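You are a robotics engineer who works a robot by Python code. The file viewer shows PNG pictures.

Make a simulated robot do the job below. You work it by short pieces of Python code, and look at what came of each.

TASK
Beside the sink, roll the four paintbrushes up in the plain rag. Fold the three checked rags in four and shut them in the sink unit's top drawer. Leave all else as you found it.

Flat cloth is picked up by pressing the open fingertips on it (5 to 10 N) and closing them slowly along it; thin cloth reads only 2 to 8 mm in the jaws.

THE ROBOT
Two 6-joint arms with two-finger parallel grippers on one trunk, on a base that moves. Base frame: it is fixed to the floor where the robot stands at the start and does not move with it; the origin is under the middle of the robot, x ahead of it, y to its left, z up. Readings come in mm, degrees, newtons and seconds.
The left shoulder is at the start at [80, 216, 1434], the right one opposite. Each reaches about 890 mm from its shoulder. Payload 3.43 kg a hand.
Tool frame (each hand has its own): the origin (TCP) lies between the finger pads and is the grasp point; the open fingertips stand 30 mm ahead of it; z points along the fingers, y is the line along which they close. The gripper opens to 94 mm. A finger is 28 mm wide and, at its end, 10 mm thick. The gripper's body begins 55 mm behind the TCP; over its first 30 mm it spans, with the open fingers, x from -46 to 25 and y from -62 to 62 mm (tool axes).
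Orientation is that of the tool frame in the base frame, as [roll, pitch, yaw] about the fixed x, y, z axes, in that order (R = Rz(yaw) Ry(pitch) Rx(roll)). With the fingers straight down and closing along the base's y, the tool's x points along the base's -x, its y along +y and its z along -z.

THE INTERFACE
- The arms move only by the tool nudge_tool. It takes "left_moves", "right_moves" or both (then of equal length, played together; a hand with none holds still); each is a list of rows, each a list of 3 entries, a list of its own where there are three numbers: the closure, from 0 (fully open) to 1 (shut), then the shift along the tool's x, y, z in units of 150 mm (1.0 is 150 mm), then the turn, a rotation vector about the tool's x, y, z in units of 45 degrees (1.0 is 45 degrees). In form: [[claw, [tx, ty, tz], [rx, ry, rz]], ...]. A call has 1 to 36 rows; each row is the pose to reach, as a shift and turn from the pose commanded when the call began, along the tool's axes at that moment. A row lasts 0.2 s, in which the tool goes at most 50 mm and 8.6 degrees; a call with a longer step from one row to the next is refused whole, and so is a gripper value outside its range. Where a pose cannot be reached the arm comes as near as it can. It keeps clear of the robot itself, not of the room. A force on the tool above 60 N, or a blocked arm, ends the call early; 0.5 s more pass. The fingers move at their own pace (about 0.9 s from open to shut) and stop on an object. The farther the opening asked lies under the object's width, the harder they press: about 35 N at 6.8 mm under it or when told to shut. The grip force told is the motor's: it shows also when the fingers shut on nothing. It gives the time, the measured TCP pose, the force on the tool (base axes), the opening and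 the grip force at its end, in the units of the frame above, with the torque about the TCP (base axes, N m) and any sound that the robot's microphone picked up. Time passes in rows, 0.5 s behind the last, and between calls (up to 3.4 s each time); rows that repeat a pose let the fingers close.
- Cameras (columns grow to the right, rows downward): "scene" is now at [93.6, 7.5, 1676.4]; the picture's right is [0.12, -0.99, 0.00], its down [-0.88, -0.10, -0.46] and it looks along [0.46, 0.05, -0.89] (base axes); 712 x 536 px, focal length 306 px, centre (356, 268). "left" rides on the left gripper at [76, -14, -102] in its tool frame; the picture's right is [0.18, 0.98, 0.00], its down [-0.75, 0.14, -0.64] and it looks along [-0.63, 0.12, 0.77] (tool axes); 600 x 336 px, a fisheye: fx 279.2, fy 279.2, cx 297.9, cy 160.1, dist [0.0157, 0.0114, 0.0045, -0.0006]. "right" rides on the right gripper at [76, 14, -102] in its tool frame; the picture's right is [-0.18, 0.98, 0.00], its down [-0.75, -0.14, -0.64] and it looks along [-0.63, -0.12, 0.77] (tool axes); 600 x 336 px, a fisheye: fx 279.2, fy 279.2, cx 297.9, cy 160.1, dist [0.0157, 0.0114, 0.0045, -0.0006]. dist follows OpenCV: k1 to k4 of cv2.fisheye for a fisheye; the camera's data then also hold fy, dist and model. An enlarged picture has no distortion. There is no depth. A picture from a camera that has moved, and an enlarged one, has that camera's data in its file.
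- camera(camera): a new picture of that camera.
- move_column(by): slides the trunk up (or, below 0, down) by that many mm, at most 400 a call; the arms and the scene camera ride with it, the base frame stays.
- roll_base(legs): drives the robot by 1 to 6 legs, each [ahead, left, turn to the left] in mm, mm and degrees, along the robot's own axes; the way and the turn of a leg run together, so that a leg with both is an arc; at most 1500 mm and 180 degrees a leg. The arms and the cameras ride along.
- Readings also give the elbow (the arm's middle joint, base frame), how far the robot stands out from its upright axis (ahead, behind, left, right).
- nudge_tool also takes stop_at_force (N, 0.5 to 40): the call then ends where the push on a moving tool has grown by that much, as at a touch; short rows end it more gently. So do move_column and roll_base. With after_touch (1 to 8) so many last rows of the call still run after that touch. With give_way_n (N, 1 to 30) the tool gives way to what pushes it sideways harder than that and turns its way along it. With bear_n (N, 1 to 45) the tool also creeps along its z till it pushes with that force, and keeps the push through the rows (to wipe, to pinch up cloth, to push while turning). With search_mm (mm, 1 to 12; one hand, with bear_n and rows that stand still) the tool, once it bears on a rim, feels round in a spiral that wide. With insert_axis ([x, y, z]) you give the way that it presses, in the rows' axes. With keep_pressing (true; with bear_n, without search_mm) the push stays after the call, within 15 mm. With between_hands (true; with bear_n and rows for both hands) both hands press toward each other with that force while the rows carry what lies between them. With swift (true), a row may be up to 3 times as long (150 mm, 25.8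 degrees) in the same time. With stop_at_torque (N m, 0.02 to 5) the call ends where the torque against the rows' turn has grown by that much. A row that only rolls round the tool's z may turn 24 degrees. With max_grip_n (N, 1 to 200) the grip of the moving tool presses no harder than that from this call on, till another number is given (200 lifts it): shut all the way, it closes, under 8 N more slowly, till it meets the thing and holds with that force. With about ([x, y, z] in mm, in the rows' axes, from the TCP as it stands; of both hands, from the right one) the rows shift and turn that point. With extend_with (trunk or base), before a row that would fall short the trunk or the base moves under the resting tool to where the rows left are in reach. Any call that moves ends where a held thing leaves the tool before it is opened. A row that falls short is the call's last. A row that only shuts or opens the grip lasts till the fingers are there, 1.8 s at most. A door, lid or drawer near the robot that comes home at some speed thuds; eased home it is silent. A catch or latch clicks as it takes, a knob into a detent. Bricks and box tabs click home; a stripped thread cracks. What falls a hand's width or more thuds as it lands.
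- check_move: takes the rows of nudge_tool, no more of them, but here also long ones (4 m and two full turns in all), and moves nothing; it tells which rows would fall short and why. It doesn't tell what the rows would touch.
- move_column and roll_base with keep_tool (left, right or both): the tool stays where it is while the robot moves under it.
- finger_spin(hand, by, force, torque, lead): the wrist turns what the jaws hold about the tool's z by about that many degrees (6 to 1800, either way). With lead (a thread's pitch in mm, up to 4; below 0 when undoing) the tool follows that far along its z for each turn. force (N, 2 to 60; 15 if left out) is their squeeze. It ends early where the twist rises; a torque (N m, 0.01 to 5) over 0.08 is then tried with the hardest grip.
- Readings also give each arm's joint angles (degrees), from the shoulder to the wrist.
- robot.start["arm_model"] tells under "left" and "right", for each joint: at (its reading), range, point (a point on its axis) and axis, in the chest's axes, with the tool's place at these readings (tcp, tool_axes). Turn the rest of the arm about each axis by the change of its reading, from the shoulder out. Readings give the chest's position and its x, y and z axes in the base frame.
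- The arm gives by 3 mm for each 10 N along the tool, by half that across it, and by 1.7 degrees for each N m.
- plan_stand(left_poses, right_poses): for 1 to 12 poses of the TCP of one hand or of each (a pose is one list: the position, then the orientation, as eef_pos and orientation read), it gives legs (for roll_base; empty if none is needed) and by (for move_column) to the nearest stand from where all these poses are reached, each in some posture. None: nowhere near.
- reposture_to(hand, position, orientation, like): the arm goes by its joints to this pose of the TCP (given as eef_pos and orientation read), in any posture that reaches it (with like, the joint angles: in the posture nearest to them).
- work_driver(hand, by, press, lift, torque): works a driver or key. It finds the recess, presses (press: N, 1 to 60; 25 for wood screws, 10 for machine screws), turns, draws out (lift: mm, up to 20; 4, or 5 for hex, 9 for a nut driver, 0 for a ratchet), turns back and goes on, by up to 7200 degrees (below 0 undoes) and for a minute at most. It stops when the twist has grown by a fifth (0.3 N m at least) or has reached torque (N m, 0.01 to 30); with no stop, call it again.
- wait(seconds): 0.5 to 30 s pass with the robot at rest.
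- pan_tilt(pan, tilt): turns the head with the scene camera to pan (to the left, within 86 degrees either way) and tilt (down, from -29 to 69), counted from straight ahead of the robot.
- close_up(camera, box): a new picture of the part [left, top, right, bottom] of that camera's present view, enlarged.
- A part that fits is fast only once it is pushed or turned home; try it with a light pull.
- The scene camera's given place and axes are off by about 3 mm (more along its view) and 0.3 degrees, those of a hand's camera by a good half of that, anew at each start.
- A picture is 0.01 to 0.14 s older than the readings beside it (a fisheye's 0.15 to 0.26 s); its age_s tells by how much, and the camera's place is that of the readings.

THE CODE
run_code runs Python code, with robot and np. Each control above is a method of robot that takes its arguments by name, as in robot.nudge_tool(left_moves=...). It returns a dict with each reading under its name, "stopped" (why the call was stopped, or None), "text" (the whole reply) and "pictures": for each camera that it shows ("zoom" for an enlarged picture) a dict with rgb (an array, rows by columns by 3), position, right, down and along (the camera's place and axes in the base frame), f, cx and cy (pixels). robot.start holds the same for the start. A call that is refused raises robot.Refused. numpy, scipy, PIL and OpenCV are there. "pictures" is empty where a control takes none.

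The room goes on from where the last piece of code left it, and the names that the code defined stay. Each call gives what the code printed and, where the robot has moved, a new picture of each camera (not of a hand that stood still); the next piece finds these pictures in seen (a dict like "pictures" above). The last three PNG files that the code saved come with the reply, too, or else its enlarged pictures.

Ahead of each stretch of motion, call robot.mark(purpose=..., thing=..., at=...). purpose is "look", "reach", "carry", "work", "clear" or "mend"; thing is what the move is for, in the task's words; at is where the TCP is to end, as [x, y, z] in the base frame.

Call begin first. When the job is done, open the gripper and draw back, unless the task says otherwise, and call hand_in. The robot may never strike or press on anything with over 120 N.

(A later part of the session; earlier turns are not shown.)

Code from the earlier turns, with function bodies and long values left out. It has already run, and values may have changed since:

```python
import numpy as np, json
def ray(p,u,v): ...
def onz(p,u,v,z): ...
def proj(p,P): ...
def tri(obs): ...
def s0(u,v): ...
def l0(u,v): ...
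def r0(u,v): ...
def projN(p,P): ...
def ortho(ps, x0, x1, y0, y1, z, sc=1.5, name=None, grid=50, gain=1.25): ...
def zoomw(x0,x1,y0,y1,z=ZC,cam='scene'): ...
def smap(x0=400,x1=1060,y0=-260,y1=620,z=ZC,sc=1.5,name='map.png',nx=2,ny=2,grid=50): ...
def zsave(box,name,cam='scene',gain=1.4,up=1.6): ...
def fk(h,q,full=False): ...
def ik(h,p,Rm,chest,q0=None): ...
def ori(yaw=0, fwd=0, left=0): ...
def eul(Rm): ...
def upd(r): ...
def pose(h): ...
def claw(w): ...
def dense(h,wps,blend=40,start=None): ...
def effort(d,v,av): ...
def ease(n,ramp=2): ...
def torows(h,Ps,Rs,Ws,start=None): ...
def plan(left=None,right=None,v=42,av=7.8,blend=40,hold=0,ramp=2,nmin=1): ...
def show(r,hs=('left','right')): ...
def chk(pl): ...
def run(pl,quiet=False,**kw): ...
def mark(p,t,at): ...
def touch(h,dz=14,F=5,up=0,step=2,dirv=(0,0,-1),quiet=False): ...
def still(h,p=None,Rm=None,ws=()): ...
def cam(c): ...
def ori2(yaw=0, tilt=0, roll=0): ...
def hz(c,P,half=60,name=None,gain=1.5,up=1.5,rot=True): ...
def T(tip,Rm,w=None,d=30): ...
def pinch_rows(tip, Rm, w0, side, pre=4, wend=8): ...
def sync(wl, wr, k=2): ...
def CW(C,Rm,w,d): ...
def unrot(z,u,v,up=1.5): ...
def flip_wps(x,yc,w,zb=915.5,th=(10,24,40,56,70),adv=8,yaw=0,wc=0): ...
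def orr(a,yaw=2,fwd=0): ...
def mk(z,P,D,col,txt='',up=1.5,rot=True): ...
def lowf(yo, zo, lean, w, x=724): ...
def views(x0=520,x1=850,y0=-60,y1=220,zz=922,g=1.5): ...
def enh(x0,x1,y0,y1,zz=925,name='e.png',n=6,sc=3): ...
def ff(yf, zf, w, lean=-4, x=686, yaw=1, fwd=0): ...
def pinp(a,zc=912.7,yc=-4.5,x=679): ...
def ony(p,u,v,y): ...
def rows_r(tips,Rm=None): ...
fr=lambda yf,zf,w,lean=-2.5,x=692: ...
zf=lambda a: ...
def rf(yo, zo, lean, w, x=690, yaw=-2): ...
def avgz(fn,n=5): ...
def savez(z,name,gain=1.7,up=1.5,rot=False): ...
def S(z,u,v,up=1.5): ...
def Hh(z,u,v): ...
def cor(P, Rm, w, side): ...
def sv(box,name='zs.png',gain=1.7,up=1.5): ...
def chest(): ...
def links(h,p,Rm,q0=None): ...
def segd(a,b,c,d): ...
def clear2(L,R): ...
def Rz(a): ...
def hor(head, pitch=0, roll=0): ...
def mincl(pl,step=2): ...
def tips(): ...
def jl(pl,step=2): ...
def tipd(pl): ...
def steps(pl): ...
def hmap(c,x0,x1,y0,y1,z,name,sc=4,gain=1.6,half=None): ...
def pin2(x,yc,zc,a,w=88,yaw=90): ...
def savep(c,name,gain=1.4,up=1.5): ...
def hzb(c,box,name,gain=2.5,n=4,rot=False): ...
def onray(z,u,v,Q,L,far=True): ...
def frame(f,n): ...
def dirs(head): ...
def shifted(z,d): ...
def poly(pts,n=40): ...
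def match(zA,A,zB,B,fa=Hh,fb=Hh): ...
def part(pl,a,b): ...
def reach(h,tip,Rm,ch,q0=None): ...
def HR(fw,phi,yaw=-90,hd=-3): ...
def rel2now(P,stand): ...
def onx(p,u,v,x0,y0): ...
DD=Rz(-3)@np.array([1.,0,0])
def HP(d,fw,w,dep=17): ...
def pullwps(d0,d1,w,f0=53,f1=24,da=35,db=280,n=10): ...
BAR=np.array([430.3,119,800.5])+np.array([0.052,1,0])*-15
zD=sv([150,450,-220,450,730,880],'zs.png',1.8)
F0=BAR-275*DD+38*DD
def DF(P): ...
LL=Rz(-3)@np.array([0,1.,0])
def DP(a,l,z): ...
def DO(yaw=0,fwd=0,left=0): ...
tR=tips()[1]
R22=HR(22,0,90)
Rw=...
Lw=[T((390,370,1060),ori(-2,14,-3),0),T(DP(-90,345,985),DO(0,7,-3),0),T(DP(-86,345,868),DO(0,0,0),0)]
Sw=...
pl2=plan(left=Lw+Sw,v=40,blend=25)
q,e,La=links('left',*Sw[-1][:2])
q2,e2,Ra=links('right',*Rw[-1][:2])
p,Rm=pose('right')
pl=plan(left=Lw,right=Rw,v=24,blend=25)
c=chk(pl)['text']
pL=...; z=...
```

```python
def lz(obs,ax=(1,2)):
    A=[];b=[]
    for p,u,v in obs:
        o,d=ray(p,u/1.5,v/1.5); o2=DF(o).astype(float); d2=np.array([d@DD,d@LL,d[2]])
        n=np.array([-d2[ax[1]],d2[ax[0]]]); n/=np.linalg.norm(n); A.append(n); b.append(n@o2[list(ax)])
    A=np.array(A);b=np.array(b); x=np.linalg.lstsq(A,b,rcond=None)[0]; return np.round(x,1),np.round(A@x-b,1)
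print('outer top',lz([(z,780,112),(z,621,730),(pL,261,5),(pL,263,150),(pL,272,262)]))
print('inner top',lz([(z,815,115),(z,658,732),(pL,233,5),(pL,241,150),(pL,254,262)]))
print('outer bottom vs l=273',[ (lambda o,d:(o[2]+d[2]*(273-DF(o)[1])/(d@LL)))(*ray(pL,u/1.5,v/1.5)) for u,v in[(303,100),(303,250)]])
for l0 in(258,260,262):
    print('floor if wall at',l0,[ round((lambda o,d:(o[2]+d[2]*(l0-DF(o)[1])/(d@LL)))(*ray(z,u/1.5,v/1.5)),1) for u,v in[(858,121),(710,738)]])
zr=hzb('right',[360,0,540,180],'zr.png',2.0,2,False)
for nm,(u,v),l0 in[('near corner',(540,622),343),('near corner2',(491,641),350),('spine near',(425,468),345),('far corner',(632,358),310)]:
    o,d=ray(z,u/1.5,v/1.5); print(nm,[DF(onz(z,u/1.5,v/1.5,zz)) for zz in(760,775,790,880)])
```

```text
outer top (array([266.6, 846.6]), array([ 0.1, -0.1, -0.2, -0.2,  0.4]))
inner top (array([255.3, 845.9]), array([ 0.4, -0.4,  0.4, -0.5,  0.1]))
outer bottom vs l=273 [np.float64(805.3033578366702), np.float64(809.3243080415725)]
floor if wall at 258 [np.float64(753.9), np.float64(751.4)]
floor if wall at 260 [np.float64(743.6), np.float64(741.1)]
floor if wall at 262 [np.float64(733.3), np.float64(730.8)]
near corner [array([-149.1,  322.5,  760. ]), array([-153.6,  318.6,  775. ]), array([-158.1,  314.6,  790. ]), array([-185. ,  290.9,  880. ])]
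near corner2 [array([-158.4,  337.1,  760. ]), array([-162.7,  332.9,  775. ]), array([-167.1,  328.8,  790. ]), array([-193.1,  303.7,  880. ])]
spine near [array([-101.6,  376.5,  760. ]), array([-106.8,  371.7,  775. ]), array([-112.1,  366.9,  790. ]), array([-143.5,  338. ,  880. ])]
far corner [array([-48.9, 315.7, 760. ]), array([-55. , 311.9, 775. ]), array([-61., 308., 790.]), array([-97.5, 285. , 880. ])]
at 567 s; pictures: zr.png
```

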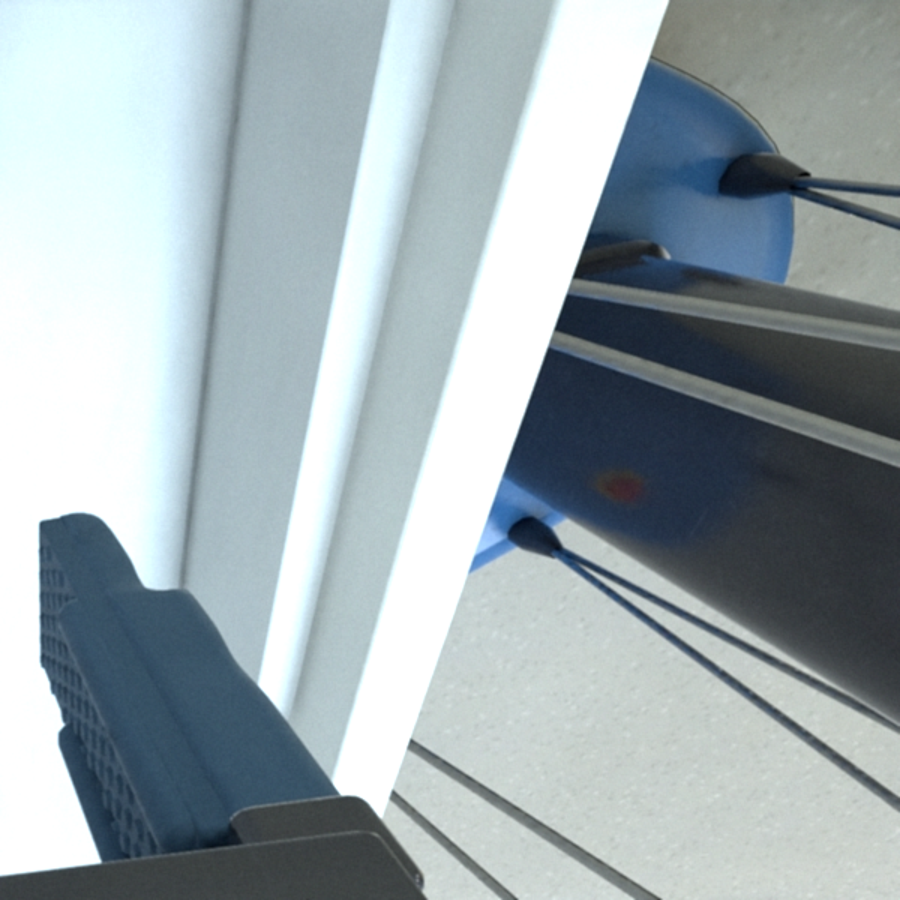

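```python
def xa(p,u,v,a0):
    o,d=ray(p,u/1.5,v/1.5); t=(a0-DF(o)[0])/(d@DD); return DF(o+t*d)
print('inner front wall top edge at z846',[DF(onz(zr,u/1.5,v/1.5,846)) for u,v in[(388,5),(320,370),(262,670)]])
print('wall/front junction',[DF(onz(zr,u/1.5,v/1.5,846)) for u,v in[(455,5),(365,370),(295,700)]])
print('front top inner',[DF(onz(zr,u/1.5,v/1.5,873)) for u,v in[(553,5),(447,370),(337,780)]])
print('front top outer',[DF(onz(zr,u/1.5,v/1.5,873)) for u,v in[(668,5),(540,370),(388,810)]])
for a0 in(-205,-207,-209):
    print('floor',a0,[xa(zr,u,v,a0) for u,v in[(247,5),(215,300),(184,580)]])
for l0 in(254,255.3,256.5):
    print('floor if wall at',l0,[ round((lambda o,d:(o[2]+d[2]*(l0-DF(o)[1])/(d@LL)))(*ray(z,u/1.5,v/1.5)),1) for u,v in[(858,121),(710,738)]])
print('right wall', [DF(onz(zD,u/1.5,v/1.5,846)) for u,v in[(874,252),(880,553)]],[DF(onz(zD,u/1.5,v/1.5,765)) for u,v in[(838,247),(837,545)]])
```

```text
inner front wall top edge at z846 [array([-205.9, -226.6,  846. ]), array([-206.3, -161.2,  846. ]), array([-206.3,  -74.8,  846. ])]
wall/front junction [array([-218.1, -224.3,  846. ]), array([-216.7, -159.4,  846. ]), array([-218. ,  -61.8,  846. ])]
front top inner [array([-219.9, -222.6,  873. ]), array([-219.5, -165.8,  873. ]), array([-221.4,  -51.3,  873. ])]
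front top outer [array([-238. , -219.2,  873. ]), array([-238. , -162.6,  873. ]), array([-238.7,  -36.8,  873. ])]
floor -205 [array([-205. , -230.6,  771. ]), array([-205. , -162.8,  771.8]), array([-205. ,  -67.5,  772.3])]
floor -207 [array([-207. , -230.6,  765. ]), array([-207. , -161.4,  765.9]), array([-207. ,  -64.1,  766.3])]
floor -209 [array([-209. , -230.5,  759. ]), array([-209. , -159.9,  759.9]), array([-209. ,  -60.7,  760.4])]
floor if wall at 254 [np.float64(774.5), np.float64(772.1)]
floor if wall at 255.3 [np.float64(767.8), np.float64(765.4)]
floor if wall at 256.5 [np.float64(761.6), np.float64(759.2)]
right wall [array([  11.6, -253.8,  846. ]), array([-209.9, -252.8,  846. ])] [array([  52.8, -255.6,  765. ]), array([-188.5, -252.5,  765. ])]
at 567 s; pictures: none, as the robot has not moved
```

```python
a0=-88
Sw=[T(DP(a0,305,876),DO(0,-3,2),0),T(DP(a0,258,876),DO(0,-4,7),0),T(DP(a0,226,857),DO(0,-3,14),0),T(DP(a0,200,815),DO(0,-1,21),0),T(DP(a0,172,793),DO(0,0,26),0),T(DP(a0,130,787),DO(0,0,28),0)]
pl=plan(left=Sw,v=13,blend=20)
c=chk(pl)['text']; print(len(pl['left'][0]),c,mincl(pl))
if 'every row' in c:
    mark('carry','red checked rag: lay it in the top drawer',Sw[-1][0])
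    r=run(pl)
    z=sv([230,440,180,400,765,800],'zs.png',1.6)
    zl=hz('left',DP(a0,160,775),150,'zl.png',1.6)
    pR=savep('right','pr.png',1.8)
```

```text
22 every row is in reach ([321, 321, 321, 303, 265, 228, 199, 172, 141, 112, 86, 81], array([-38.,  22.,   0.,  47., -23., -86.,  40.]), array([   4.,   -2.,    0.,  110.,   -0., -105.,  -91.]))
 left: p=[347.9 239.3 814.5] z_axis=[  3.  47. -88.] y_axis=[ 5. 88. 47.] F=[-0.5, -1.6, -0.1] w=3.6 g=21.4 q=[-38.  22.   0.  48. -23. -86.  40.]
  > left joints allow a turn about the tool's z of: [210.0, -130.0]
at 572 s; pictures: scene, left, zs.png, zl.png, pr.png
```

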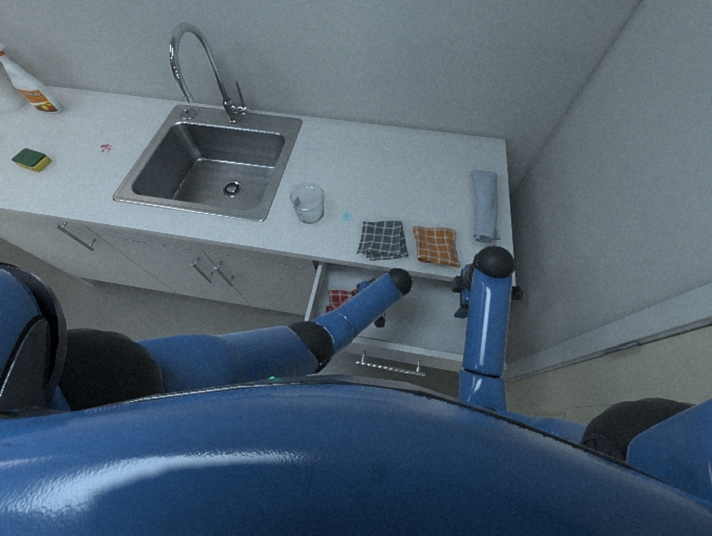

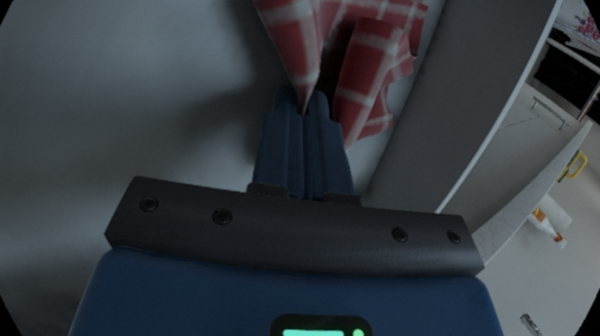

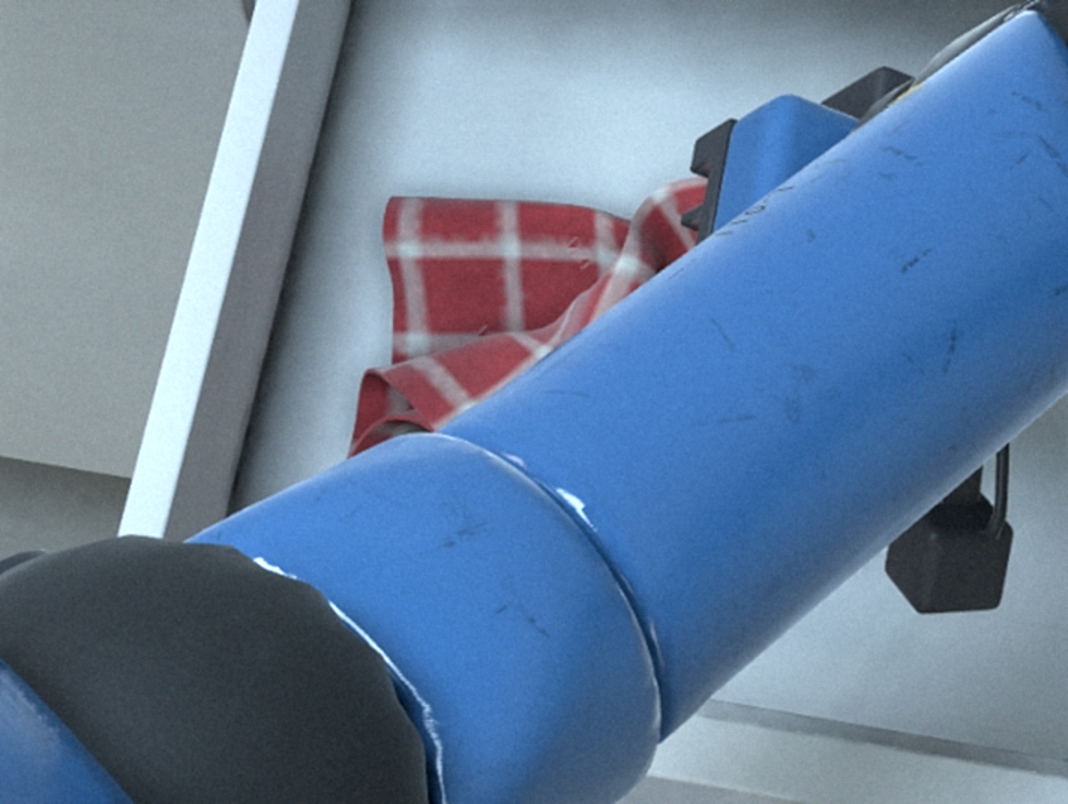

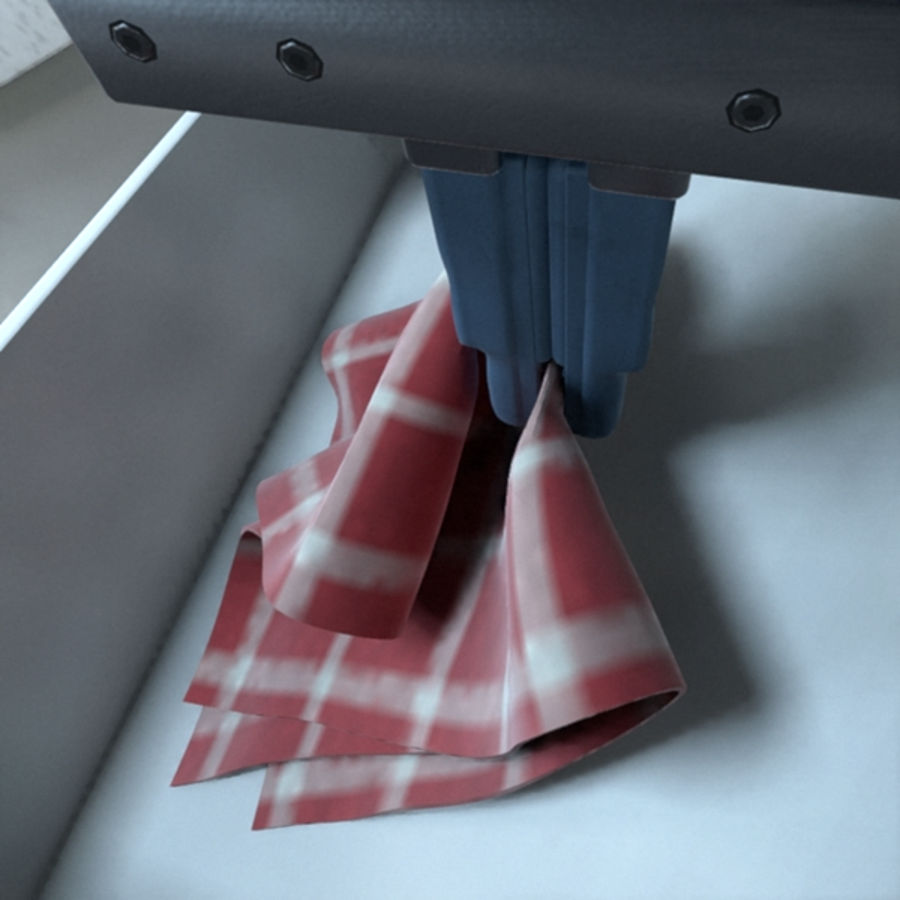

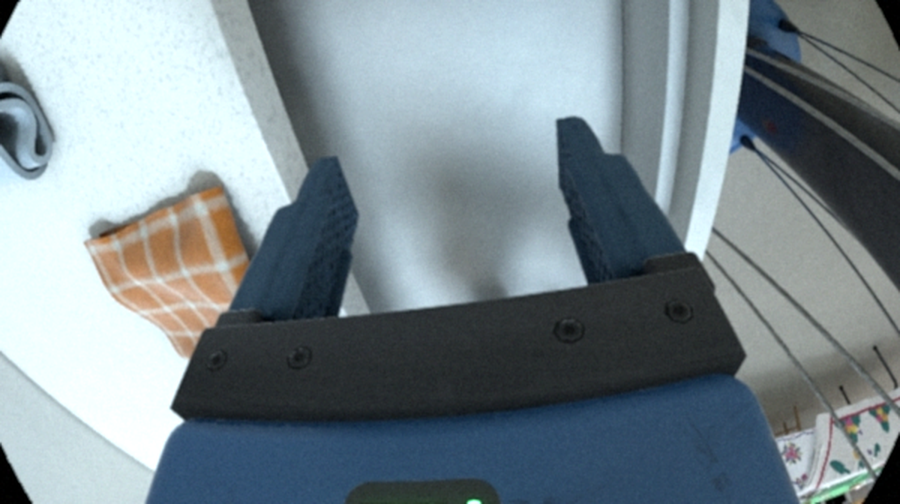

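```python
Rm=DO(0,0,28); t0=DP(a0,130,785)
Ps=[T(t0,Rm)[0],T(DP(a0,126,785),Rm)[0],T(DP(a0,121,786),Rm)[0],T(DP(a0,119,788),Rm)[0]]
mark('clear','red checked rag: let go in the drawer',T(DP(-110,170,875),DO(0,0,0))[0])
r=run({'left':(Ps,[Rm]*4,[0,12,22,24])},quiet=True)
Lw=[T(DP(a0,119,788)-45*Rm[:,2],Rm,24),T(DP(-95,120,862),DO(0,0,18),24),T(DP(-105,185,875),DO(0,0,0),24)]
pl=plan(left=Lw,v=20,blend=25)
c=chk(pl)['text']; print(len(pl['left'][0]),c,mincl(pl))
if 'every row' in c:
    r=run(pl)
    z=sv([230,440,180,400,765,800],'zs.png',1.6)
    zl=hz('left',DP(a0,160,775),150,'zl.png',1.6)
```

```text
10 every row is in reach ([66, 51, 98, 166, 230, 242], array([-18.,   1.,   0.,  96.,   0., -97.,  15.]), array([   4.,   -2.,    0.,  110.,   -0., -105.,  -91.]))
 left: p=[334.  309.2 905.5] z_axis=[  -1.    0. -100.] y_axis=[  5. 100.   0.] F=[-0.5, -0.7, -1.1] w=24.2 g=0.1 q=[-18.   1.   0.  96.  -0. -98.  15.]
  > left joints allow a turn about the tool's z of: [180.0, -150.0]
at 576 s; pictures: scene, left, zs.png, zl.png
```

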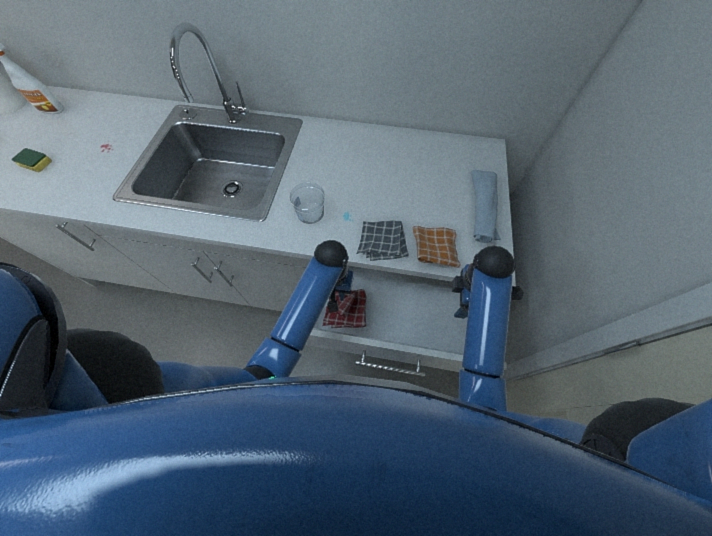

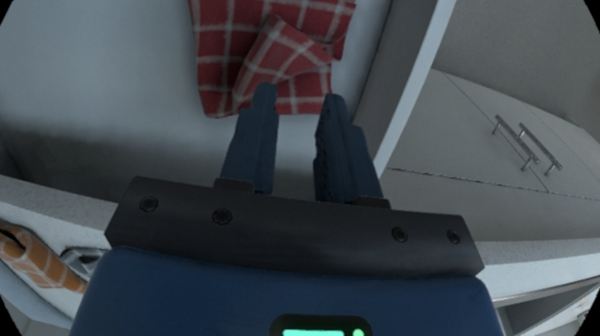

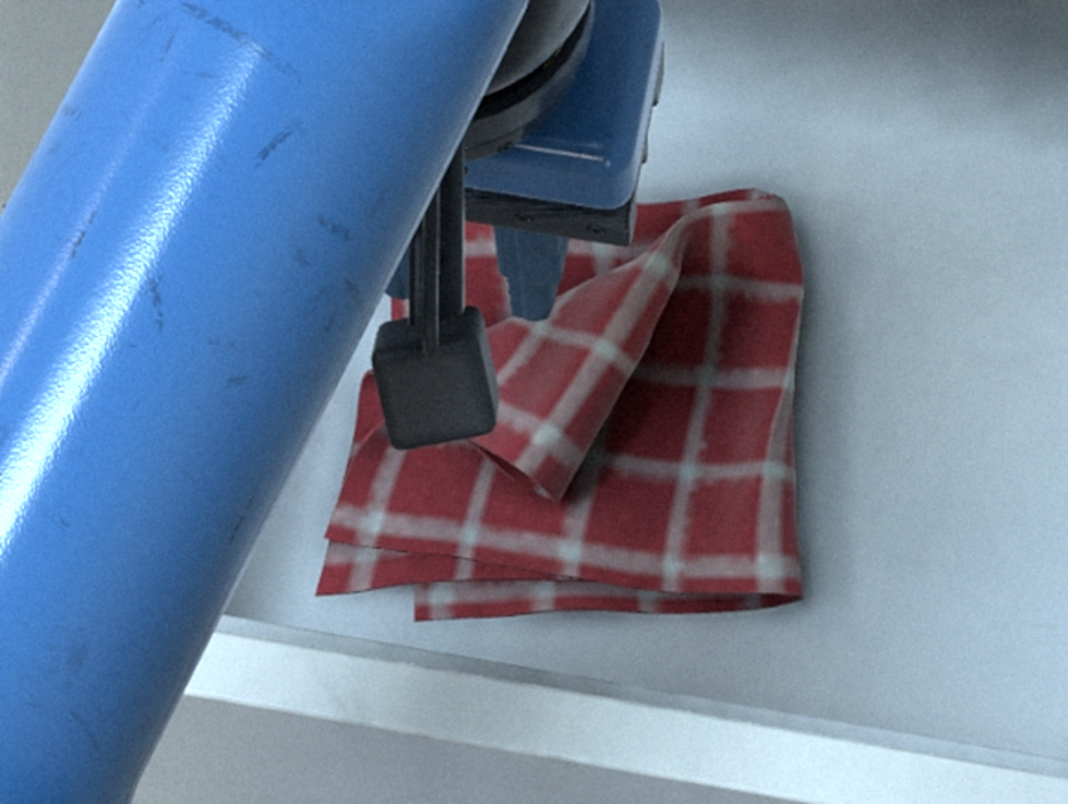

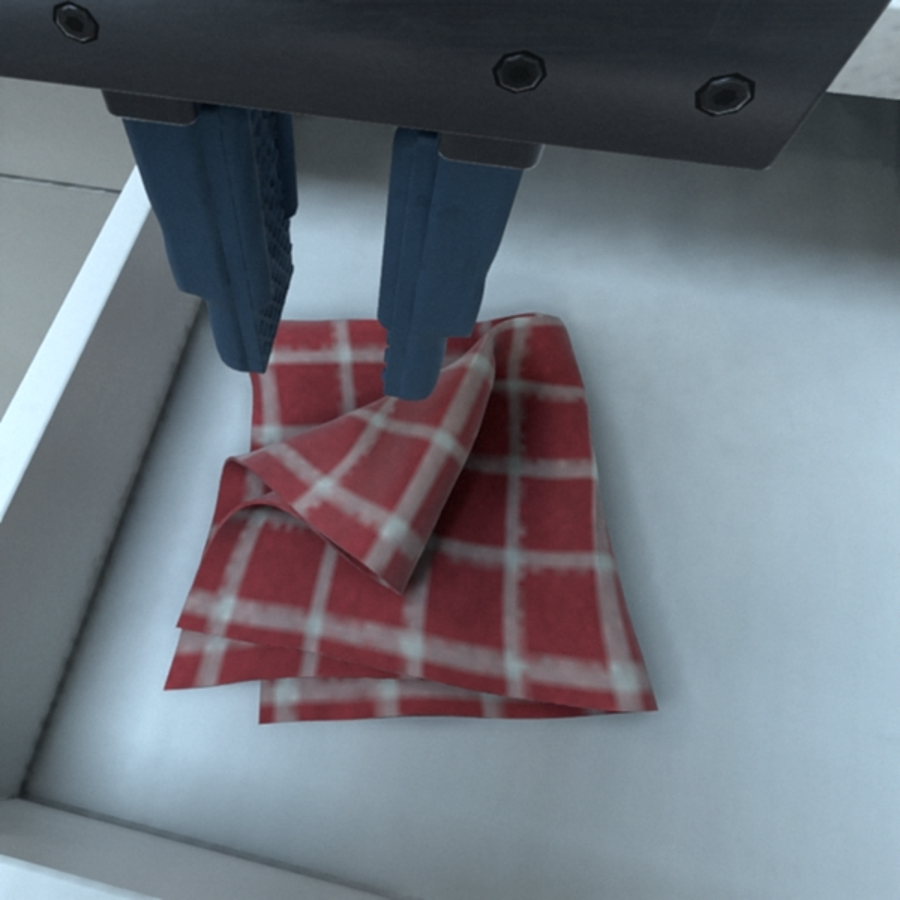

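```python
pts={'flap tip':((560,501),(403,594)),'flap cross1':((548,440),(393,530)),'flap cross2':((605,352),(446,440)),'flap cross3':((658,263),(478,362)),
'near-left A':((328,539),(177,626)),'near-left B':((316,595),(164,689)),'near-left D':((415,620),(259,723)),'spine near':((803,597),(657,710)),'A cross':((690,470),(514,556)),'A cross2':((572,550),(411,645)),'A cross3':((707,376),(515,463)),'A far':((720,207),(520,322))}
G={}
for k,(s,h) in pts.items():
    P,e=tri([S(z,*s),Hh(zl,*h)]); G[k]=P; print(k,DF(P),e)
for k,h,zz in[('curl B',(232,460),785),('curl A',(245,503),780),('far-left lower',(252,322),770)]:
    print(k,DF(onz(zl,*unrot(zl,*h),zz)))
ortho([zl],240,420,190,390,775,sc=4.5,name='o1.png',grid=20,gain=1.6);
```

```text
flap tip [-144.   158.   802.1] [0.2, 0.2]
flap cross1 [-131.8  163.2  816.4] [0.3, 0.3]
flap cross2 [-105.3  151.6  819.5] [0.8, 0.8]
flap cross3 [-70.8 142.2 805.2] [1.2, 1.2]
near-left A [-161.   221.3  785.6] [1.0, 1.0]
near-left B [-175.5  221.9  778.5] [1.4, 1.4]
near-left D [-178.4  192.7  781.9] [0.9, 0.9]
spine near [-155.4   86.9  786.6] [0.5, 0.5]
A cross [-123.7  124.6  784.7] [0.8, 0.8]
A cross2 [-153.5  153.4  789. ] [0.4, 0.4]
A cross3 [-93.9 124.4 782.1] [0.9, 0.9]
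A far [-48.1 127.5 798.8] [1.7, 1.7]
curl B [-112.4  218.2  785. ]
curl A [-123.6  211.1  780. ]
far-left lower [-51.9 229.2 770. ]
at 576 s; pictures: o1.png
```

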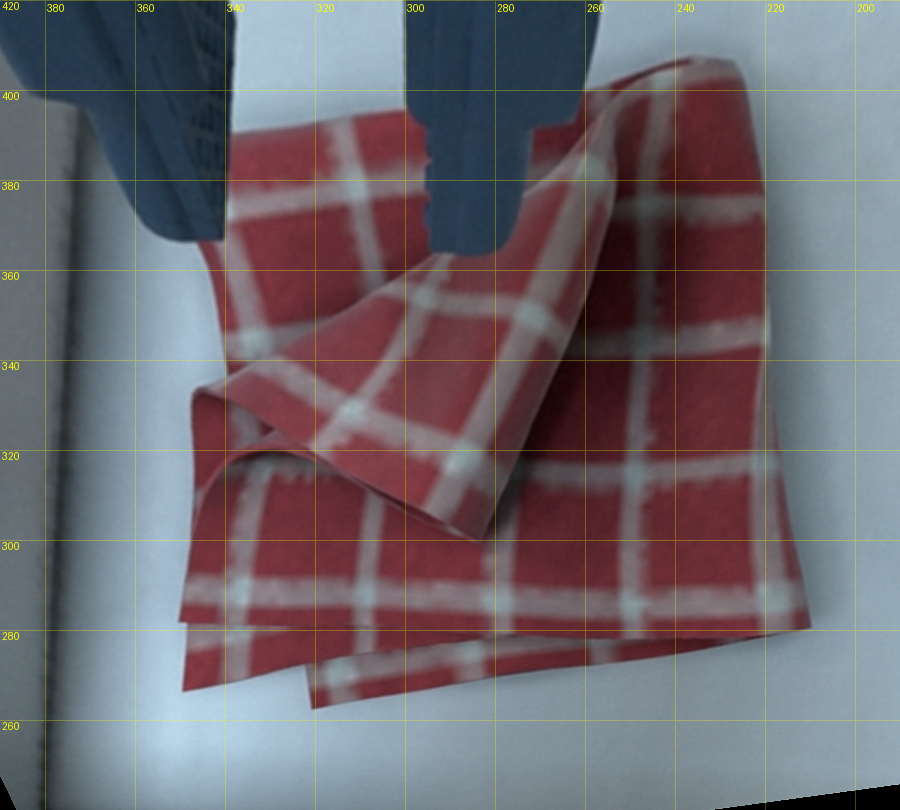

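```python
Lw=[T(DP(-122,122,845),DO(0,0,12),6),T(DP(-125,123,800),DO(0,0,15),0),T(DP(-124,127,787),DO(0,0,15),0)]
Sw=[T(DP(-117,150,786),DO(0,0,15),0),T(DP(-101,171,786),DO(-8,0,14),0),T(DP(-82,187,787),DO(-12,0,12),0),T(DP(-72,196,790),DO(-12,0,10),0)]
Uw=[T(DP(-74,198,820),DO(-10,0,8),0),T(DP(-105,190,875),DO(0,0,0),24)]
mark('mend','red checked rag: stroke the curled corner flat',Sw[-1][0])
pl=plan(left=Lw,v=22,blend=15); c=chk(pl)['text']; print(c,mincl(pl))
if 'every row' in c:
    r=run(pl,quiet=True)
    pl=plan(left=Sw,v=9,blend=10); c=chk(pl)['text']; print(c)
    r=run(pl)
    z=sv([230,440,180,400,765,800],'zs.png',1.6)
    zl2=hz('left',DP(a0,175,775),150,'zl.png',1.6)
```

```text
every row is in reach ([231, 176, 129, 124, 127], array([-36.,   9.,   0.,  69., -13., -86.,  34.]), array([   4.,   -2.,    0.,  110.,   -0., -105.,  -91.]))
every row is in reach
 left: p=[368.7 313.3 819.7] z_axis=[  1.  17. -99.] y_axis=[26. 95. 17.] F=[-1.4, -1.2, -0.6] w=0.0 g=17.7 q=[-21.  10.   0.  69. -10. -82.   7.]
  > left joints allow a turn about the tool's z of: [180.0, -160.0]
at 580 s; pictures: scene, left, zs.png, zl.png
```

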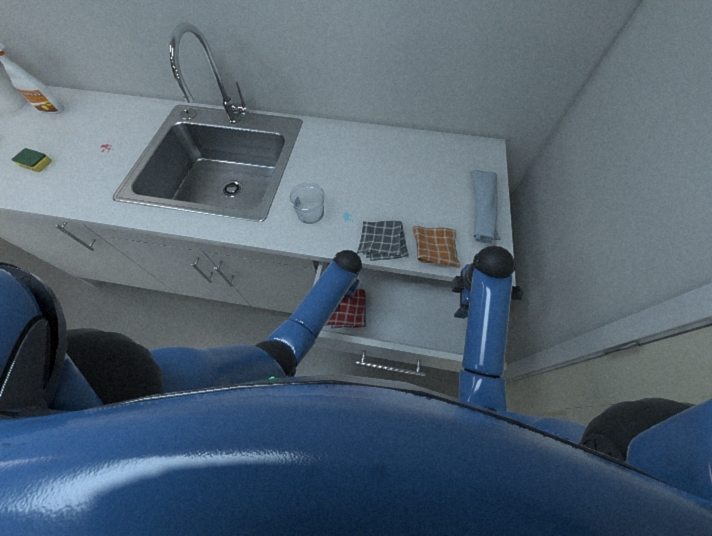

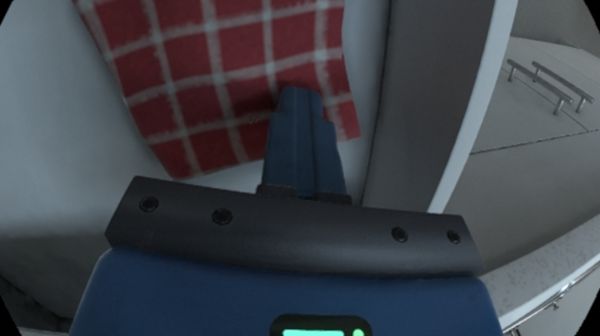

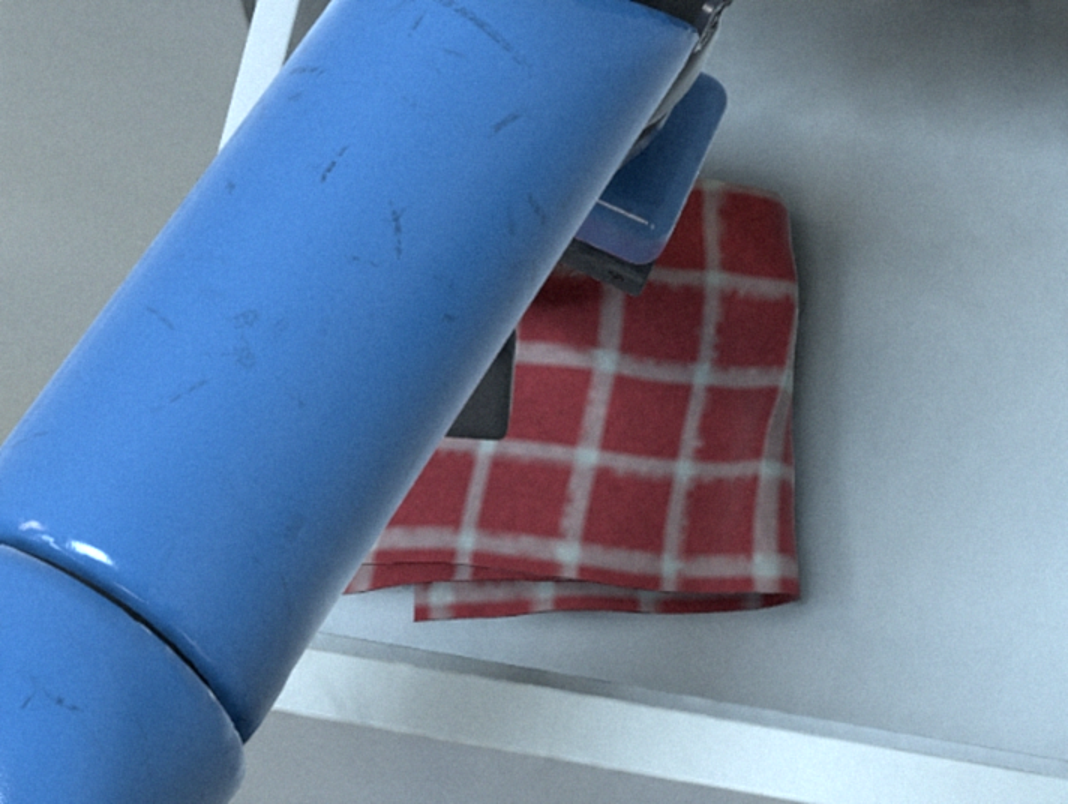

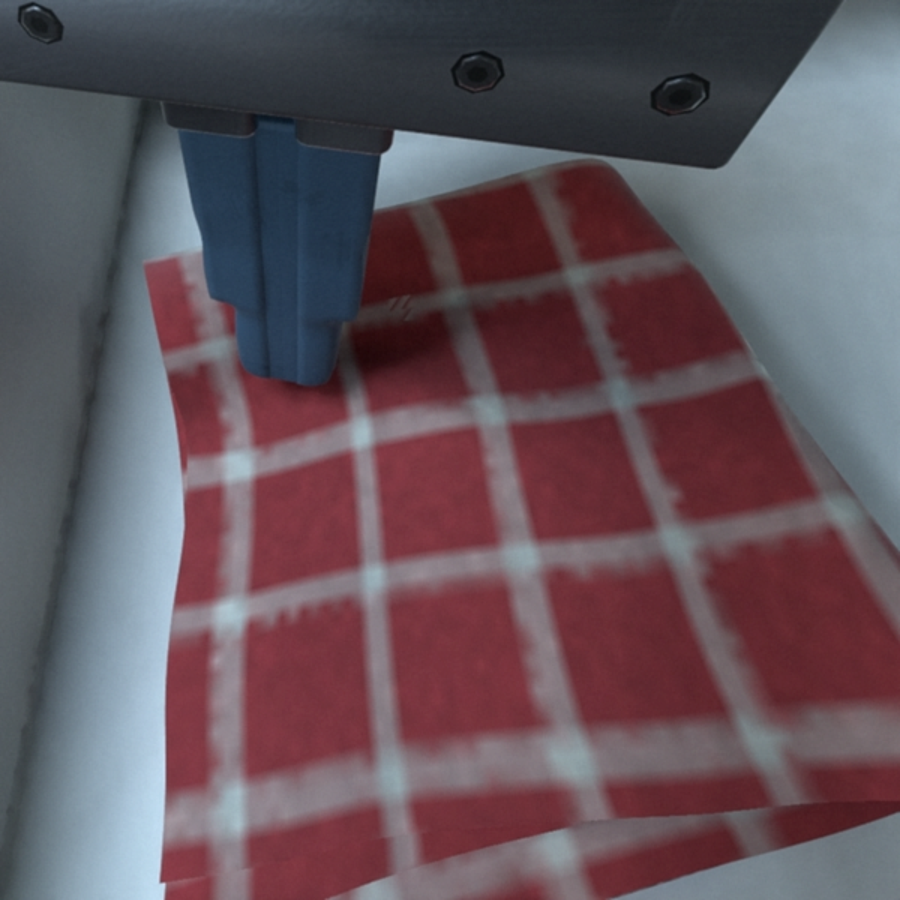

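```python
zP=sv([430,610,-50,280,910,935],'zs.png',1.4)
ortho([zP],420,620,-60,290,918,sc=3,name='o1.png',grid=20,gain=1.4)
zr=hzb('right',[40,100,190,250],'zr.png',1.7,2,False)
```

```text
at 580 s; pictures: zs.png, o1.png, zr.png
```

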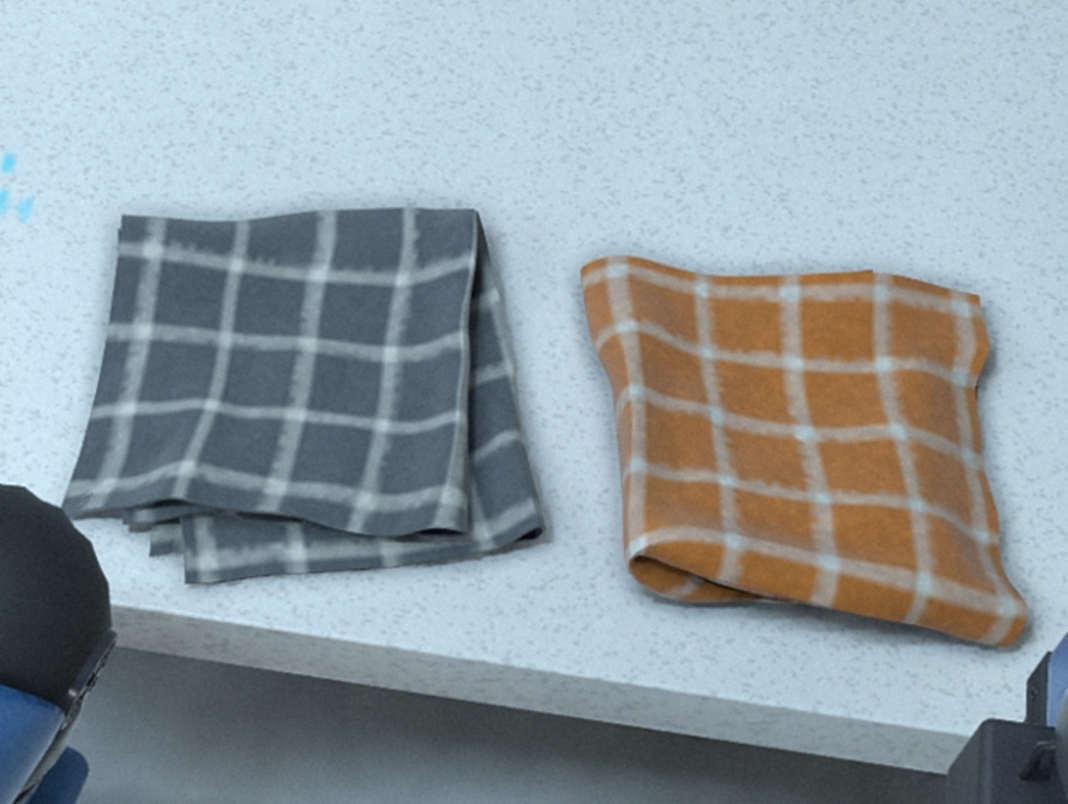

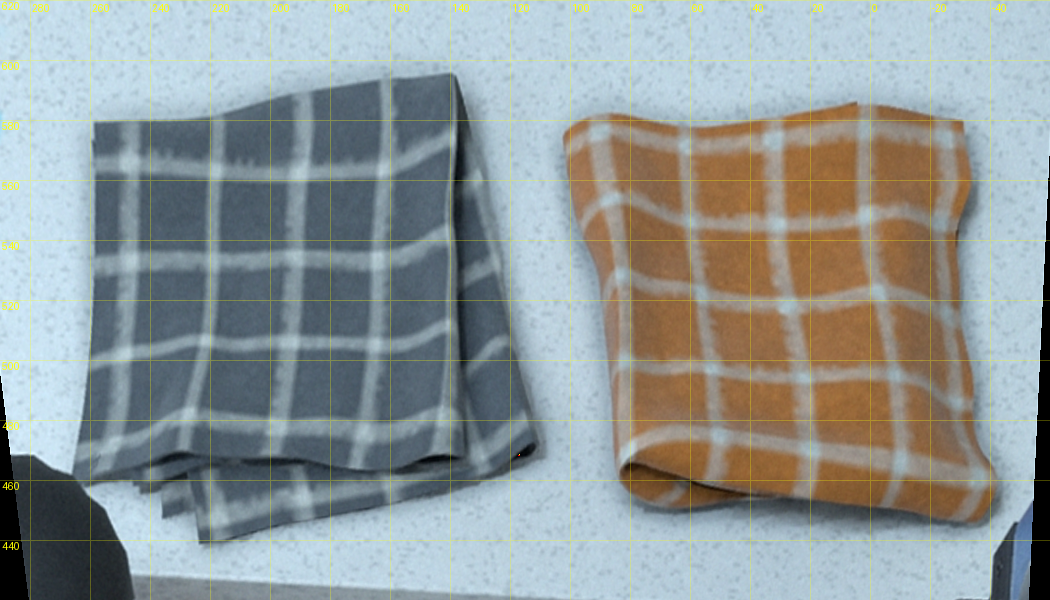

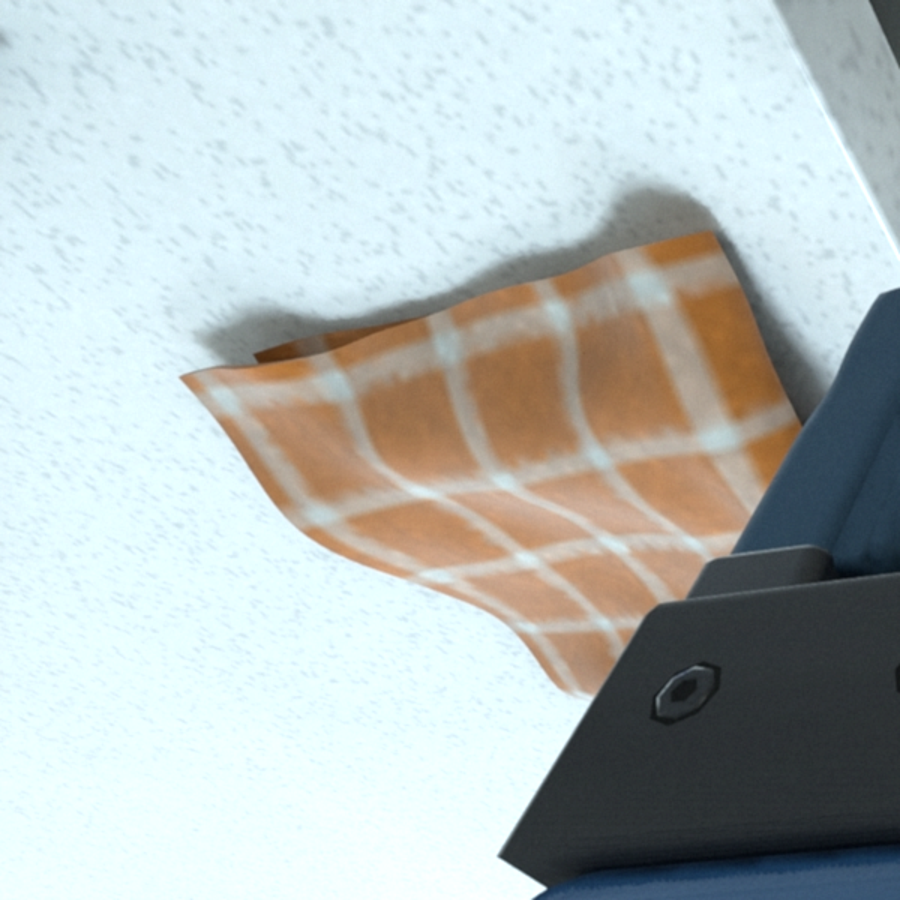

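```python
Ro_=Rz(6)@ori(0,0,-2); to=np.array([516,69.5,918.])
Lw=[T(DP(-80,196,830),DO(-12,0,8),6),T(DP(-90,200,915),DO(-25,0,0),25),T((400,325,965),ori(-50,2,0),45),T((455,320,985),ori(-70,4,0),55)]
Rw=[T((400,0,968),ori(55,3,0),66),T((500,62,972),ori(14,0,-2),56),T(to+[0,0,42],Ro_,55)]
pl=plan(left=Lw,right=Rw,v=26,blend=25); c=chk(pl)['text']; print(len(pl['left'][0]),c,mincl(pl))
if 'every row' in c:
    mark('reach','orange checked rag, by its spine',T(to,Ro_)[0])
    r=run(pl)
    z=sv([230,440,180,400,765,800],'zs.png',1.6)
    zr=hz('right',to,150,'zr.png',1.4)
    ortho([cam('right')],440,620,-50,180,918,sc=4,name='o1.png',grid=20,gain=1.4)
```

```text
13 every row is in reach ([212, 208, 215, 209, 188, 165, 154, 154], array([ -13.,   19.,    0.,   93.,   -1., -108.,  -58.]), array([  -9.,   30.,    0.,   70.,   -2., -101.,    3.]))
 left: p=[ 453.1  320.  1014.9] z_axis=[   7.   -0. -100.] y_axis=[94. 34.  6.] F=[0.2, -0.2, -0.3] w=55.3 g=0.0 q=[ -13.   19.    0.   92.   -1. -108.  -58.]
 right: p=[515.7  70.9 990.1] z_axis=[   0.   -4. -100.] y_axis=[-11.  99.  -3.] F=[-0.8, 1.0, 0.0] w=54.7 g=0.1 q=[ -10.   31.    0.   70.   -2. -101.    3.]
  > left joints allow a turn about the tool's z of: [110.0, -230.0]
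  > right joints allow a turn about the tool's z of: [170.0, -170.0]
at 583 s; pictures: scene, right, left, zs.png, zr.png, o1.png
```

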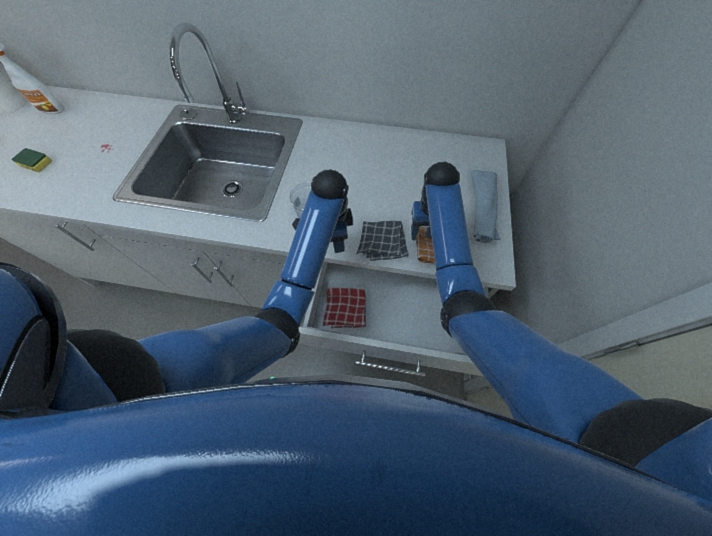

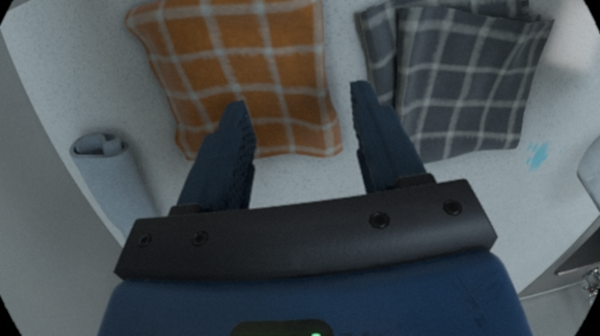

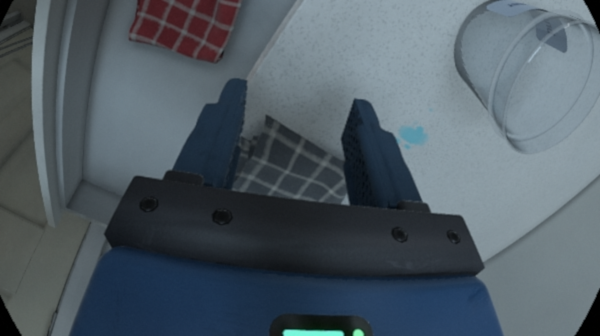

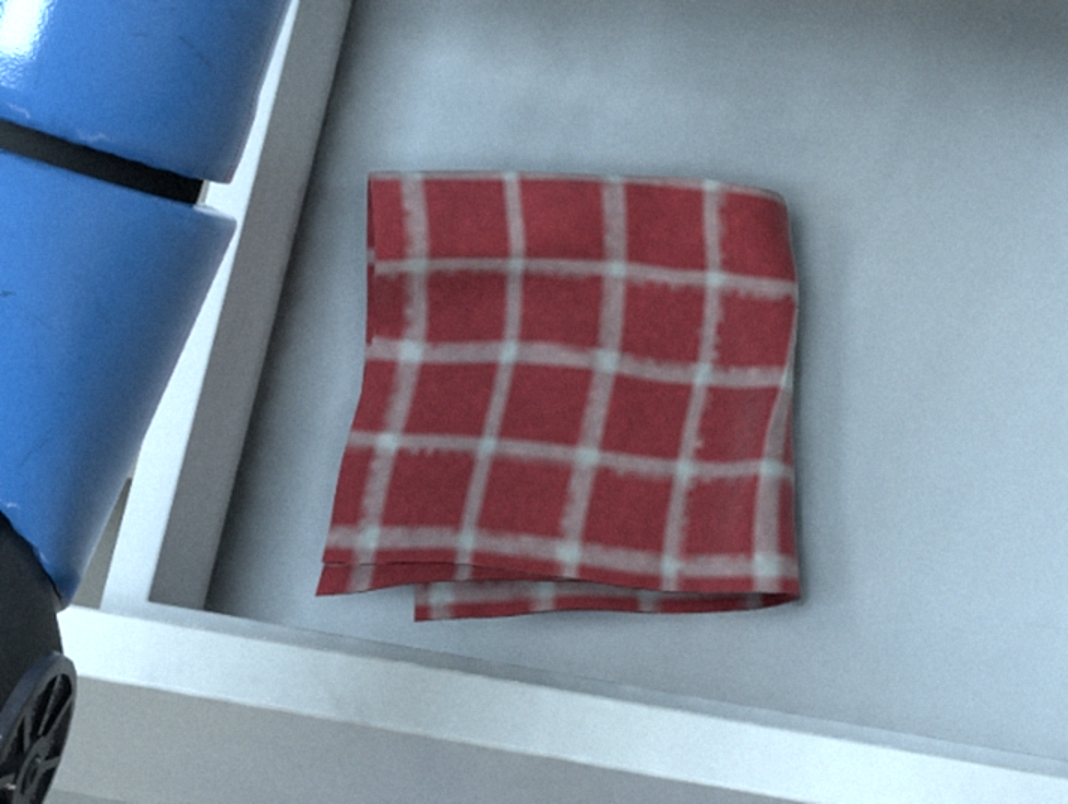

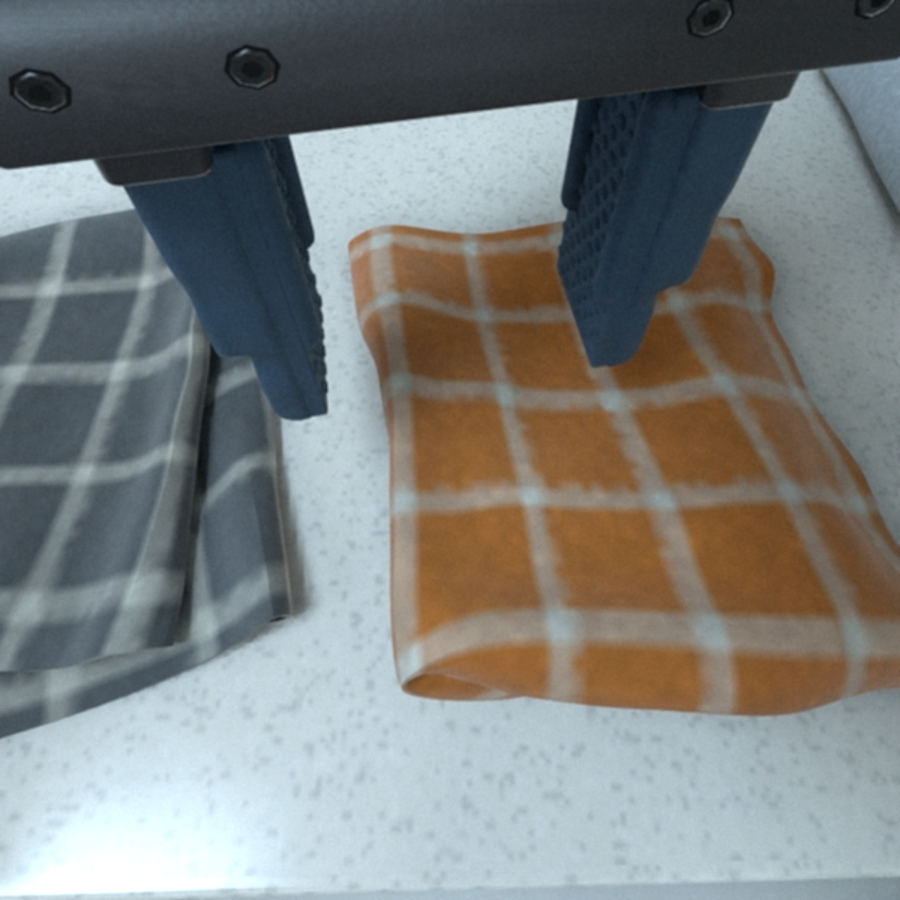

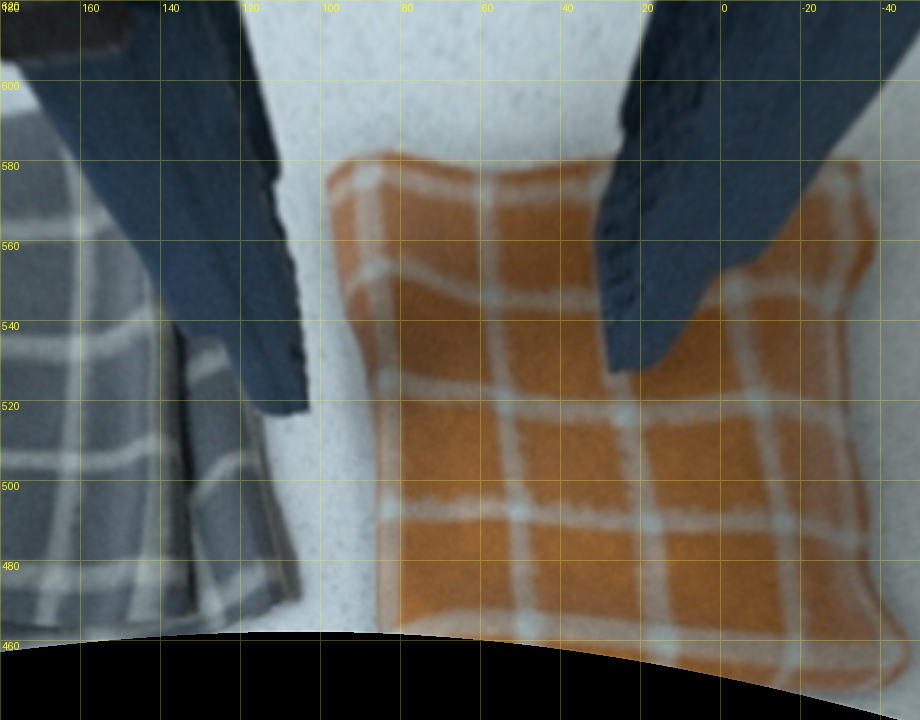

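```python
to=np.array([513,64.5,917.5])
r=run(plan(right=[T(to,Ro_,57)],v=14),quiet=True)
print(r['right_force'])
r=run({'right':pinch_rows(to,Ro_,57,-1,pre=3,wend=12)},bear_n=8,max_grip_n=25)
print(tips()[1])
zr=hz('right',tips()[1],130,'zr.png',1.5)
z=sv([430,610,-50,200,910,935],'zs.png',1.4)
```

```text
[0.8, 0.3, 0.3]
 right: p=[516.6  44.5 942.8] z_axis=[   0.   -3. -100.] y_axis=[-10.  99.  -3.] F=[-1.5, 2.7, 7.3] w=6.4 g=20.5 q=[ -7.  30.   0.  62.  -2. -92.   1.]
  > right joints allow a turn about the tool's z of: [170.0, -170.0]
[516.7  43.5 912.8]
at 589 s; pictures: scene, right, zr.png, zs.png
```

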